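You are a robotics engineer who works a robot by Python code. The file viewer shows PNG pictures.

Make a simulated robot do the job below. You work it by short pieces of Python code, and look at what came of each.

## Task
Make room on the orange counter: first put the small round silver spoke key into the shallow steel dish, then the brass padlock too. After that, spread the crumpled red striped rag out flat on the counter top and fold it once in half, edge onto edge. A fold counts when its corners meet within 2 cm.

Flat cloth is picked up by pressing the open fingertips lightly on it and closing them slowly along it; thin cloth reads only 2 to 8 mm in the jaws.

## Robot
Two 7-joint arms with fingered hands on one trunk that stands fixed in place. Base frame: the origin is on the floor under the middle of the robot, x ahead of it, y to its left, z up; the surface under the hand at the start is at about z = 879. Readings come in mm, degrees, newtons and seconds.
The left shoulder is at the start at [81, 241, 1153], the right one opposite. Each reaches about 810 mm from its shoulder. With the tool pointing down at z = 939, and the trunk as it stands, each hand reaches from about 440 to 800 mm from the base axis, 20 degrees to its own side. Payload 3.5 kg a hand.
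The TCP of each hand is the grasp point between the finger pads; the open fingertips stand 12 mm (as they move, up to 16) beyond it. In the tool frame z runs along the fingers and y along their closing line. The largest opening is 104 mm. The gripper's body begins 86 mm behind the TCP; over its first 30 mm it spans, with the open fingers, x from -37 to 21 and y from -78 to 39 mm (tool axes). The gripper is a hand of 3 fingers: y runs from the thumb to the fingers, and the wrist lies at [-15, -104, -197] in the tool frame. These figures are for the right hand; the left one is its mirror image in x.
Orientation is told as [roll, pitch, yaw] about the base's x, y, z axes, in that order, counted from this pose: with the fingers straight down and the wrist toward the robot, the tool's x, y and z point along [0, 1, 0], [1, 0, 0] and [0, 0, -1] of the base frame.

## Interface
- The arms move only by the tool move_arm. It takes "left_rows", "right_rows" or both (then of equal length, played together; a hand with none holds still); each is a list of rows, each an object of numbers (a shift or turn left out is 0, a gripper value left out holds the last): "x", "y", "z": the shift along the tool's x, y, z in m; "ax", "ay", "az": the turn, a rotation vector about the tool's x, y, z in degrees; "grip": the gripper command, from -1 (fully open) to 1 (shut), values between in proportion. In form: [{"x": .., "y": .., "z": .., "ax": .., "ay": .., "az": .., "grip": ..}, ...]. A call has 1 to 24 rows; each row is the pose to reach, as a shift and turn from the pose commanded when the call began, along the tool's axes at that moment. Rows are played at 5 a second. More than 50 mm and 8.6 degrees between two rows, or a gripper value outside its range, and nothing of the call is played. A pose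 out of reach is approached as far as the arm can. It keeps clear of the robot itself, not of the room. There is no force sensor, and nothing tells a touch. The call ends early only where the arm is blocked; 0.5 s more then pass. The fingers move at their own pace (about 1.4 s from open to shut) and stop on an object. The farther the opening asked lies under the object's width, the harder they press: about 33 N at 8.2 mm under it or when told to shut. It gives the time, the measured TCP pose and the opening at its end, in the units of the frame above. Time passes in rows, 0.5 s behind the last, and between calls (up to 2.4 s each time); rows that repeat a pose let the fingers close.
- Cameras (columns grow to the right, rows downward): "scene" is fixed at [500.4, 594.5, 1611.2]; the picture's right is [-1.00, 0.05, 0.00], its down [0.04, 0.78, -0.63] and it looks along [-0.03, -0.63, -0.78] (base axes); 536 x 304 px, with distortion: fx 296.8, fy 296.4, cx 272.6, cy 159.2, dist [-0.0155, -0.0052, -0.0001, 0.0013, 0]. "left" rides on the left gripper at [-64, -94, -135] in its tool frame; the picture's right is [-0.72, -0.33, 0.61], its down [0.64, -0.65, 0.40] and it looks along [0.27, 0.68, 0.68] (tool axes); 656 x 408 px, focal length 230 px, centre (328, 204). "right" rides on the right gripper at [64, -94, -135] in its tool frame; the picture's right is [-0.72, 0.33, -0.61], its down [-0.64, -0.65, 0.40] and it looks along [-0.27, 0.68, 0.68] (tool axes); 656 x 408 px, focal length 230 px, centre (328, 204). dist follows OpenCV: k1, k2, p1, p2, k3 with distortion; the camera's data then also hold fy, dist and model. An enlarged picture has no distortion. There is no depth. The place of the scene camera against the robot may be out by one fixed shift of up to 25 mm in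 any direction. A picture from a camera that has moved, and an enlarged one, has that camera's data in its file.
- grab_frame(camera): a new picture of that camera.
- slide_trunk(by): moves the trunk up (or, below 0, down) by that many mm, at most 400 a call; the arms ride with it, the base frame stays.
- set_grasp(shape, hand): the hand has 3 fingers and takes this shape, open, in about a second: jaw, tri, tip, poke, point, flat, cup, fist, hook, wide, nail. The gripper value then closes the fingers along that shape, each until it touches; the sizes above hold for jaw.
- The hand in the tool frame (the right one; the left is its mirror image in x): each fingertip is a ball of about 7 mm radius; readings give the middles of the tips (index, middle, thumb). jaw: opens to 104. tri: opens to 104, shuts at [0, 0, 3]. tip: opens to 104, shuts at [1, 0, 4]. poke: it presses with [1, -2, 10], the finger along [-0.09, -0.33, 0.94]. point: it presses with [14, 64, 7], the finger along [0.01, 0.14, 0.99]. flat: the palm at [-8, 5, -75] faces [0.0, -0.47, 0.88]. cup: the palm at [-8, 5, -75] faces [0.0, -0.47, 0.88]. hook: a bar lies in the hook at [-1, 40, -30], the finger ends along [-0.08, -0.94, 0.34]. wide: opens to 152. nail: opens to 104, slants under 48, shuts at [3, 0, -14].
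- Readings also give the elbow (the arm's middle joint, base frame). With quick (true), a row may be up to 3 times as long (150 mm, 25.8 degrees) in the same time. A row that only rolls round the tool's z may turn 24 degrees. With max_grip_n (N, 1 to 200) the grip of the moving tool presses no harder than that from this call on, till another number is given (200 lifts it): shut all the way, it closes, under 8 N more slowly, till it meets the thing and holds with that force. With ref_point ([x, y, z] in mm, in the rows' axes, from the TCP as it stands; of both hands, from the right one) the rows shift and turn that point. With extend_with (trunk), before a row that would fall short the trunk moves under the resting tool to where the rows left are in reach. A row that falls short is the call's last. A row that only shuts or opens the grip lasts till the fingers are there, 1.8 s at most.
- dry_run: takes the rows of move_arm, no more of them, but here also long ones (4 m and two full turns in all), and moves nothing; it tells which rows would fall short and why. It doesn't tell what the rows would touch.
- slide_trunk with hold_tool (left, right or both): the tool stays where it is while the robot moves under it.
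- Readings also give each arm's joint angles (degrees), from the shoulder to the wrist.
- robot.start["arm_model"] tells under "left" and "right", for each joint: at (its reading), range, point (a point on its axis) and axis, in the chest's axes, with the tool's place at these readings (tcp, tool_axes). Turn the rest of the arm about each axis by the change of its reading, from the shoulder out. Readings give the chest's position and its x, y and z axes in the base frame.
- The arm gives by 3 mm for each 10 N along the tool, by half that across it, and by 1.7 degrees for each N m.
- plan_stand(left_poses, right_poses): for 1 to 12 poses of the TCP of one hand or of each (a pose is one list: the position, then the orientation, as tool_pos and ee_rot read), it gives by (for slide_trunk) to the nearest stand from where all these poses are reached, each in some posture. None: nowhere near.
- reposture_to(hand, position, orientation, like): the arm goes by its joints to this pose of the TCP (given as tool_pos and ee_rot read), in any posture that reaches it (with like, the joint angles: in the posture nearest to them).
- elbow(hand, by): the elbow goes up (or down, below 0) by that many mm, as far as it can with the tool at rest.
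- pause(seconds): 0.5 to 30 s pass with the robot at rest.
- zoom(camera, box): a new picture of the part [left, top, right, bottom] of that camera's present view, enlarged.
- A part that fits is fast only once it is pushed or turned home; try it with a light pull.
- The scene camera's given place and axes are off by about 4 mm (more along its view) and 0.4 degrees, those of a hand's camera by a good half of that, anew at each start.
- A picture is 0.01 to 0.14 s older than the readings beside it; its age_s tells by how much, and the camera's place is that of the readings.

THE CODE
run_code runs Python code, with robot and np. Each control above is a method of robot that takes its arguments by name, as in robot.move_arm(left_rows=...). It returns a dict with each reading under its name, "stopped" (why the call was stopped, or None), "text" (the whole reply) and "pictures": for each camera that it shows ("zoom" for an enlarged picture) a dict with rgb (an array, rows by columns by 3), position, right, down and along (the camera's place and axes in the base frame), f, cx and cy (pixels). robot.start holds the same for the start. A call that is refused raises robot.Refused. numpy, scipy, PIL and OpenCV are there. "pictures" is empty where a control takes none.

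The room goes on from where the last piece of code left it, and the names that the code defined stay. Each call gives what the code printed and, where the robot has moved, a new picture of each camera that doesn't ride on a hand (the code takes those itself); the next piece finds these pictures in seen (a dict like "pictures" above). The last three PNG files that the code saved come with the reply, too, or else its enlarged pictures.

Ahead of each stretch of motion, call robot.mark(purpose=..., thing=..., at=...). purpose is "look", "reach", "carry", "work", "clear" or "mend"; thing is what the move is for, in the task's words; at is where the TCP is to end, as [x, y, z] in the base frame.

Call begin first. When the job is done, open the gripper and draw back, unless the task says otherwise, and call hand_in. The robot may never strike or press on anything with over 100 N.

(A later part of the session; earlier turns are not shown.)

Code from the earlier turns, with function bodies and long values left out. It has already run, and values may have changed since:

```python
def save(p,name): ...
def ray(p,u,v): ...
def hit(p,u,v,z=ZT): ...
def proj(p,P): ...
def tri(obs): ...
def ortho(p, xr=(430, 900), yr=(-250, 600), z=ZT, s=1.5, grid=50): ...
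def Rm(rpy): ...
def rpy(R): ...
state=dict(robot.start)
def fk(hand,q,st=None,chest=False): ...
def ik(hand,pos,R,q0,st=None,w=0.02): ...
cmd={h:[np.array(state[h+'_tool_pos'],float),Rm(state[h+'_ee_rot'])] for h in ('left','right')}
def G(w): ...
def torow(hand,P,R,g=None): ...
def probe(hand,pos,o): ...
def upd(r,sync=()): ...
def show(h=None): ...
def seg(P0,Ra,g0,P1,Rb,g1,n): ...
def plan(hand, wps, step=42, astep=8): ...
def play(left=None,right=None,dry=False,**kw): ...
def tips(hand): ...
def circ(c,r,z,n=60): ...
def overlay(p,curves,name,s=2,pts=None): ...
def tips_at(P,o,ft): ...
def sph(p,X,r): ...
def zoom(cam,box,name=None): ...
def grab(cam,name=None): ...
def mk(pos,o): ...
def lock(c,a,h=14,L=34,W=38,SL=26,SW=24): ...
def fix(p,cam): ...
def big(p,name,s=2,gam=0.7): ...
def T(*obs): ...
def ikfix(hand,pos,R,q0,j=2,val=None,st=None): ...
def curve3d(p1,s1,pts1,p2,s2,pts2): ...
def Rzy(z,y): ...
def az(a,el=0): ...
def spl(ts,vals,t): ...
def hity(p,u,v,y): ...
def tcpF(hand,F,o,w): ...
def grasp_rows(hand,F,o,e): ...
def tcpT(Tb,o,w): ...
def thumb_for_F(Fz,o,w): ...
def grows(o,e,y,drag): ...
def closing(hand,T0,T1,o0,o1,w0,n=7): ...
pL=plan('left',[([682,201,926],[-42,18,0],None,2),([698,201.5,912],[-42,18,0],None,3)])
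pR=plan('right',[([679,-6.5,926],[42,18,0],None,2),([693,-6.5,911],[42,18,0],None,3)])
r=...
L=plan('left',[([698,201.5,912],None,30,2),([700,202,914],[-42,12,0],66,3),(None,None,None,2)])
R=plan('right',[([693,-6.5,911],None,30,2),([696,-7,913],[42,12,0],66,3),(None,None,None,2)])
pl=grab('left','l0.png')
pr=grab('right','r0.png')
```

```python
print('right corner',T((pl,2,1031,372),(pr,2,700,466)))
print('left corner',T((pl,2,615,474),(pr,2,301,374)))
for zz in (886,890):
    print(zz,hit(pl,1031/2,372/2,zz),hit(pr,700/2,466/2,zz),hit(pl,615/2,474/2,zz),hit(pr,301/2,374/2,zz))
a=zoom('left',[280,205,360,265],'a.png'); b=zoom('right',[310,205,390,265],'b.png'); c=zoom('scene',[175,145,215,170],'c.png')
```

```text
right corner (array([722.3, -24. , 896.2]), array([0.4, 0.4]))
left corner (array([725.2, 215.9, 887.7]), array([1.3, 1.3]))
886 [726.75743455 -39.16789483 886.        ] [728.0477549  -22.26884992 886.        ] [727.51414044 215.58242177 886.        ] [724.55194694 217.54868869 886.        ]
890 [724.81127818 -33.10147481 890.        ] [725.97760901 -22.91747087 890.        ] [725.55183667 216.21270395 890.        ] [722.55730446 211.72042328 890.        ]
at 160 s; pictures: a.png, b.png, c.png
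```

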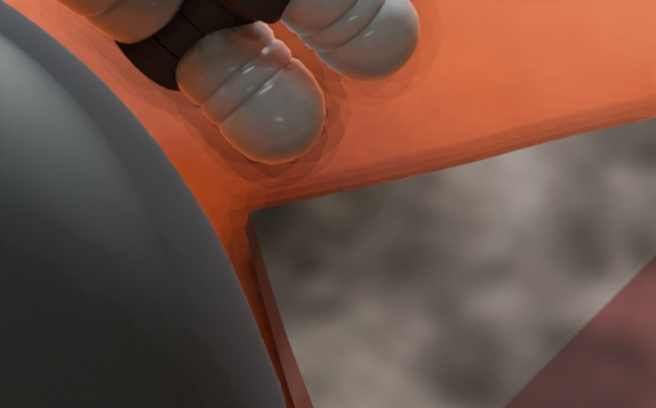

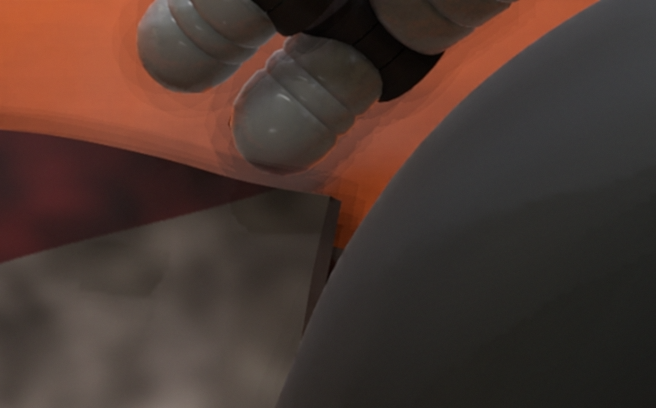

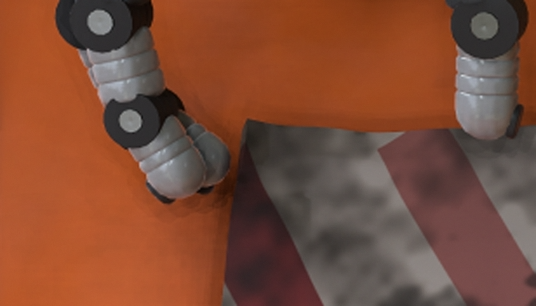

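```python
robot.mark(purpose='clear',thing='red striped rag',at=[640,-90,1050])
L=plan('left',[([702,208,945],None,72,1),([690,235,995],[-40,12,0],90,2),([640,290,1050],[-34,12,0],104,3)])
R=plan('right',[([698,-12,944],None,72,1),([686,-38,995],[40,12,0],90,2),([640,-90,1050],[34,12,0],104,3)])
r=play(left=L,right=R,dry=True)
if 'every row' in r['text']:
    play(left=L,right=R)
    z=zoom('scene',[160,130,270,240],'z0.png')
    pl=grab('left','l0.png'); pr=grab('right','r0.png')
    big(pl,'l0.png',2); big(pr,'r0.png',2)
```

```text
DRY 6 every row is in reach
left fingertips at the last pose, as now bent (base frame): [[679.0, 284.0, 1042.0], [677.0, 298.0, 1032.0], [599.0, 290.0, 1056.0]]
right fingertips at the last pose, as now bent (base frame): [[679.0, -84.0, 1042.0], [677.0, -98.0, 1033.0], [600.0, -90.0, 1056.0]]
left [639.5, 291.3, 1050.2] [-34.1, 12.1, -0.1] w 98.8 q [110.6, 51.1, -77.1, 66.7, 105.7, -74.4, 31.0] elb [305.9, 456.3, 1135.3]
stopped None t 161.7 chest [82.1, 0.2, 1103.6] [0.9746, 0.0, -0.2242]
right [639.0, -91.4, 1050.4] [34.2, 12.0, 0.0] w 97.1 q [105.9, 32.7, -70.2, 78.4, -92.6, 71.9, -119.4] elb [367.3, -379.8, 1123.4]
stopped None t 161.7 chest [82.1, 0.2, 1103.6] [0.9746, 0.0, -0.2242]
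at 163 s; pictures: scene, z0.png, l0.png, r0.png
```

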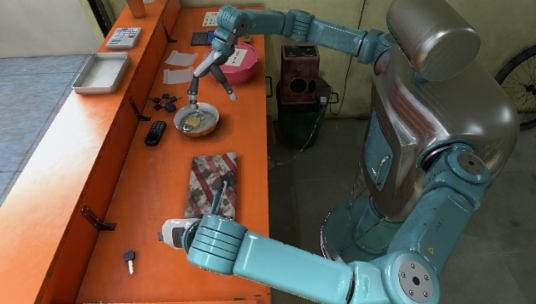

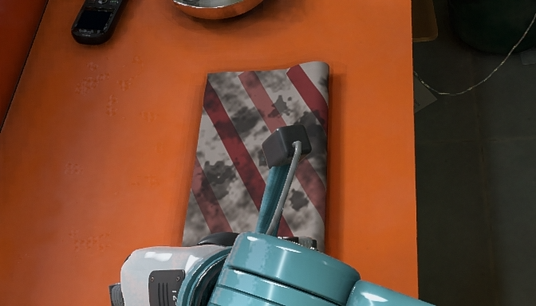

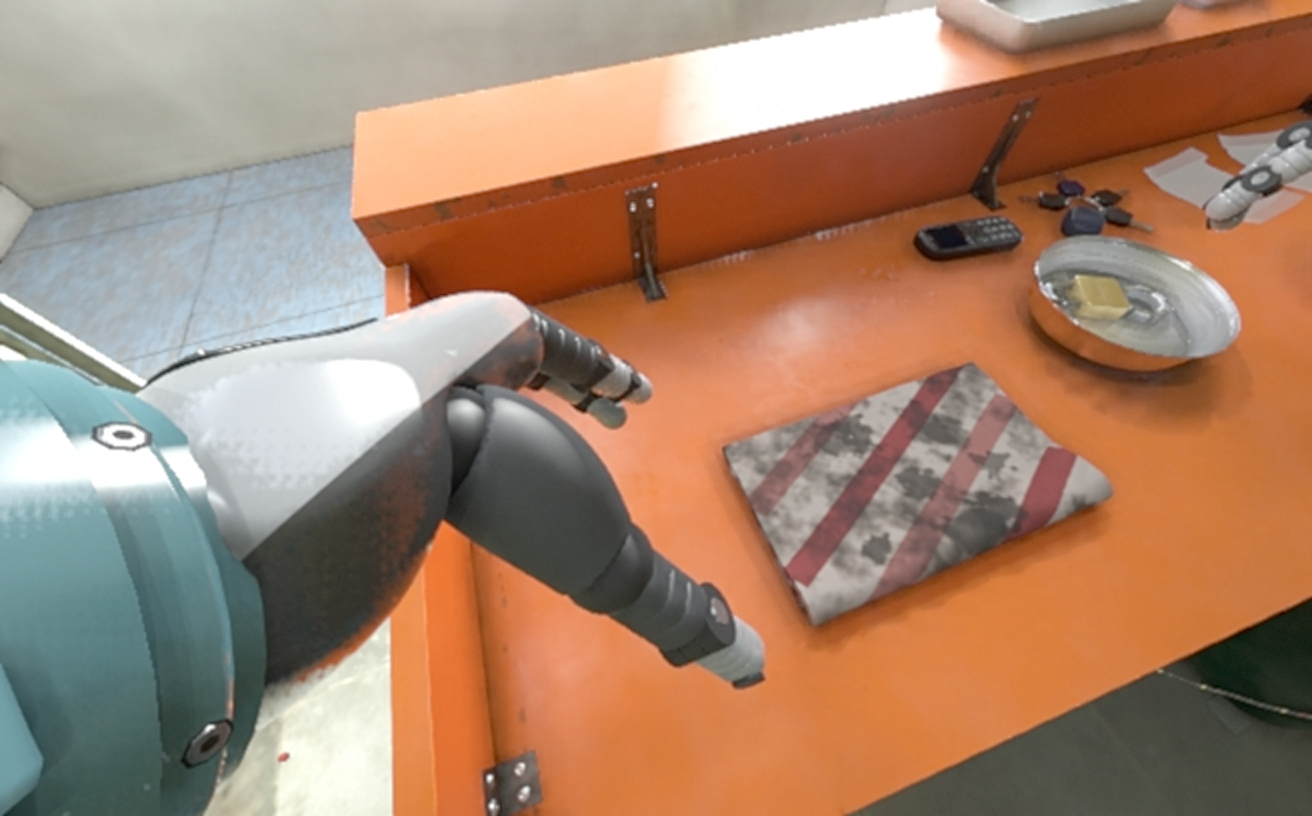

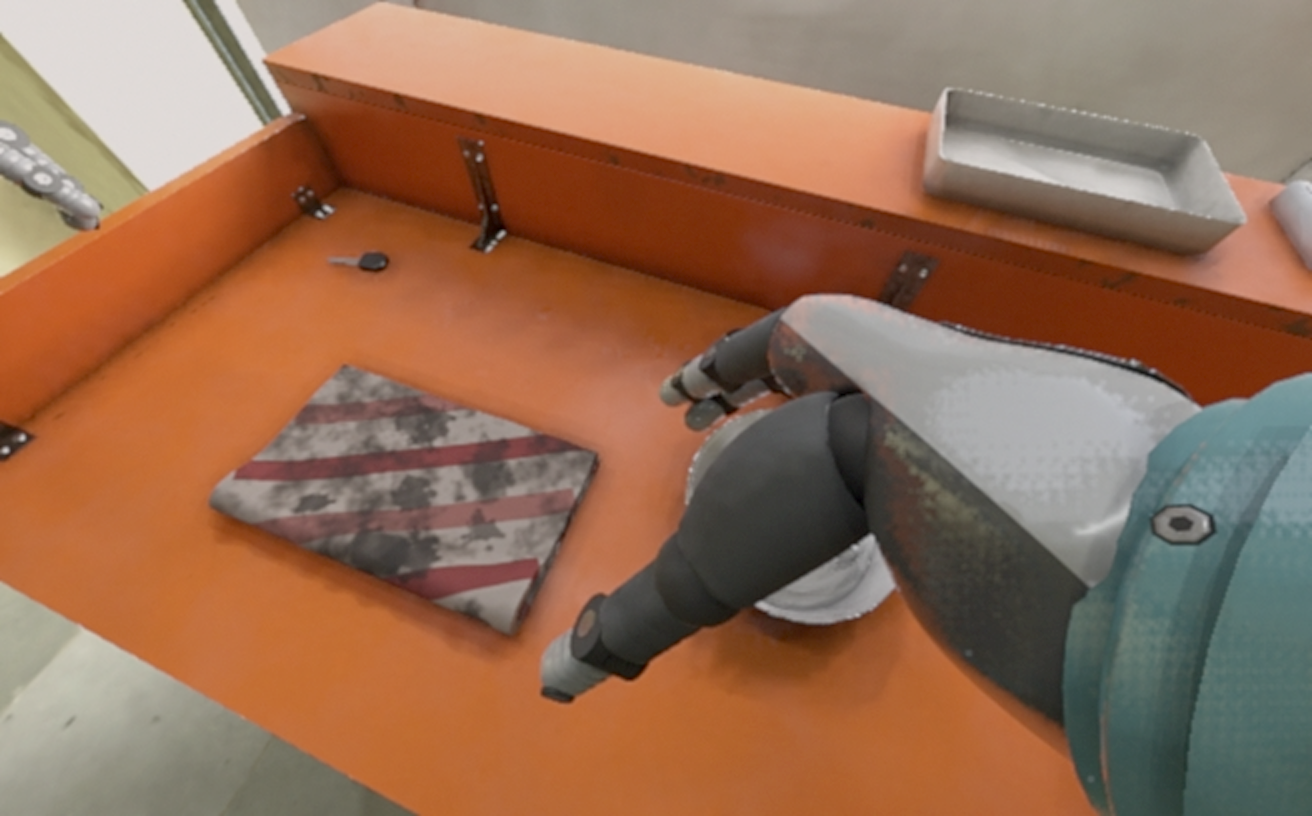

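```python
print('right corner',T((pl,2,972,363),(pr,2,597,453)))
print('left corner',T((pl,2,724,445),(pr,2,345,365)))
a=zoom('left',[350,170,570,320],'a.png'); b=zoom('right',[95,170,315,325],'b.png'); c=zoom('scene',[170,95,226,140],'c.png')
```

```text
right corner (array([722.8, -25.8, 887.3]), array([0.2, 0.2]))
left corner (array([724. , 212. , 889.9]), array([1.5, 1.5]))
at 166 s; pictures: a.png, b.png, c.png
```

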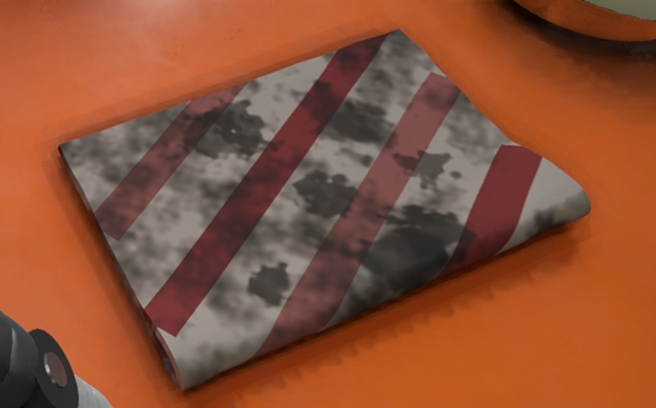

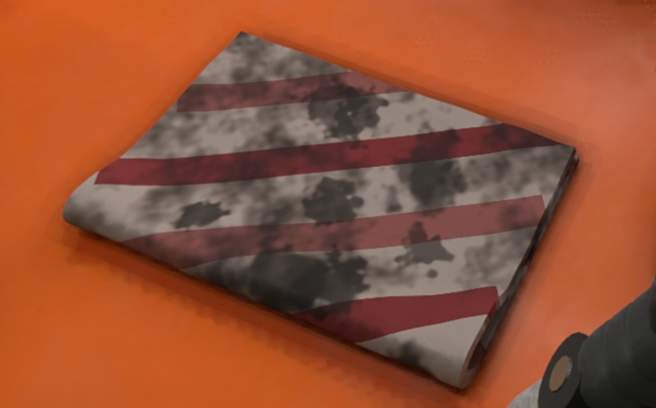

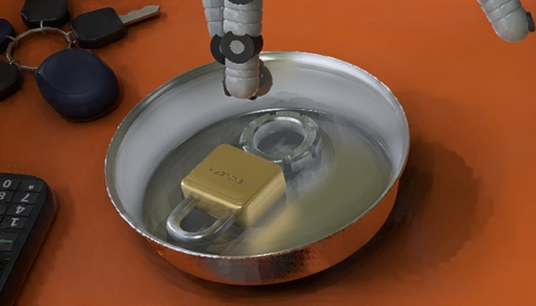

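Request:
hand_in()

```text
Handed in.
```

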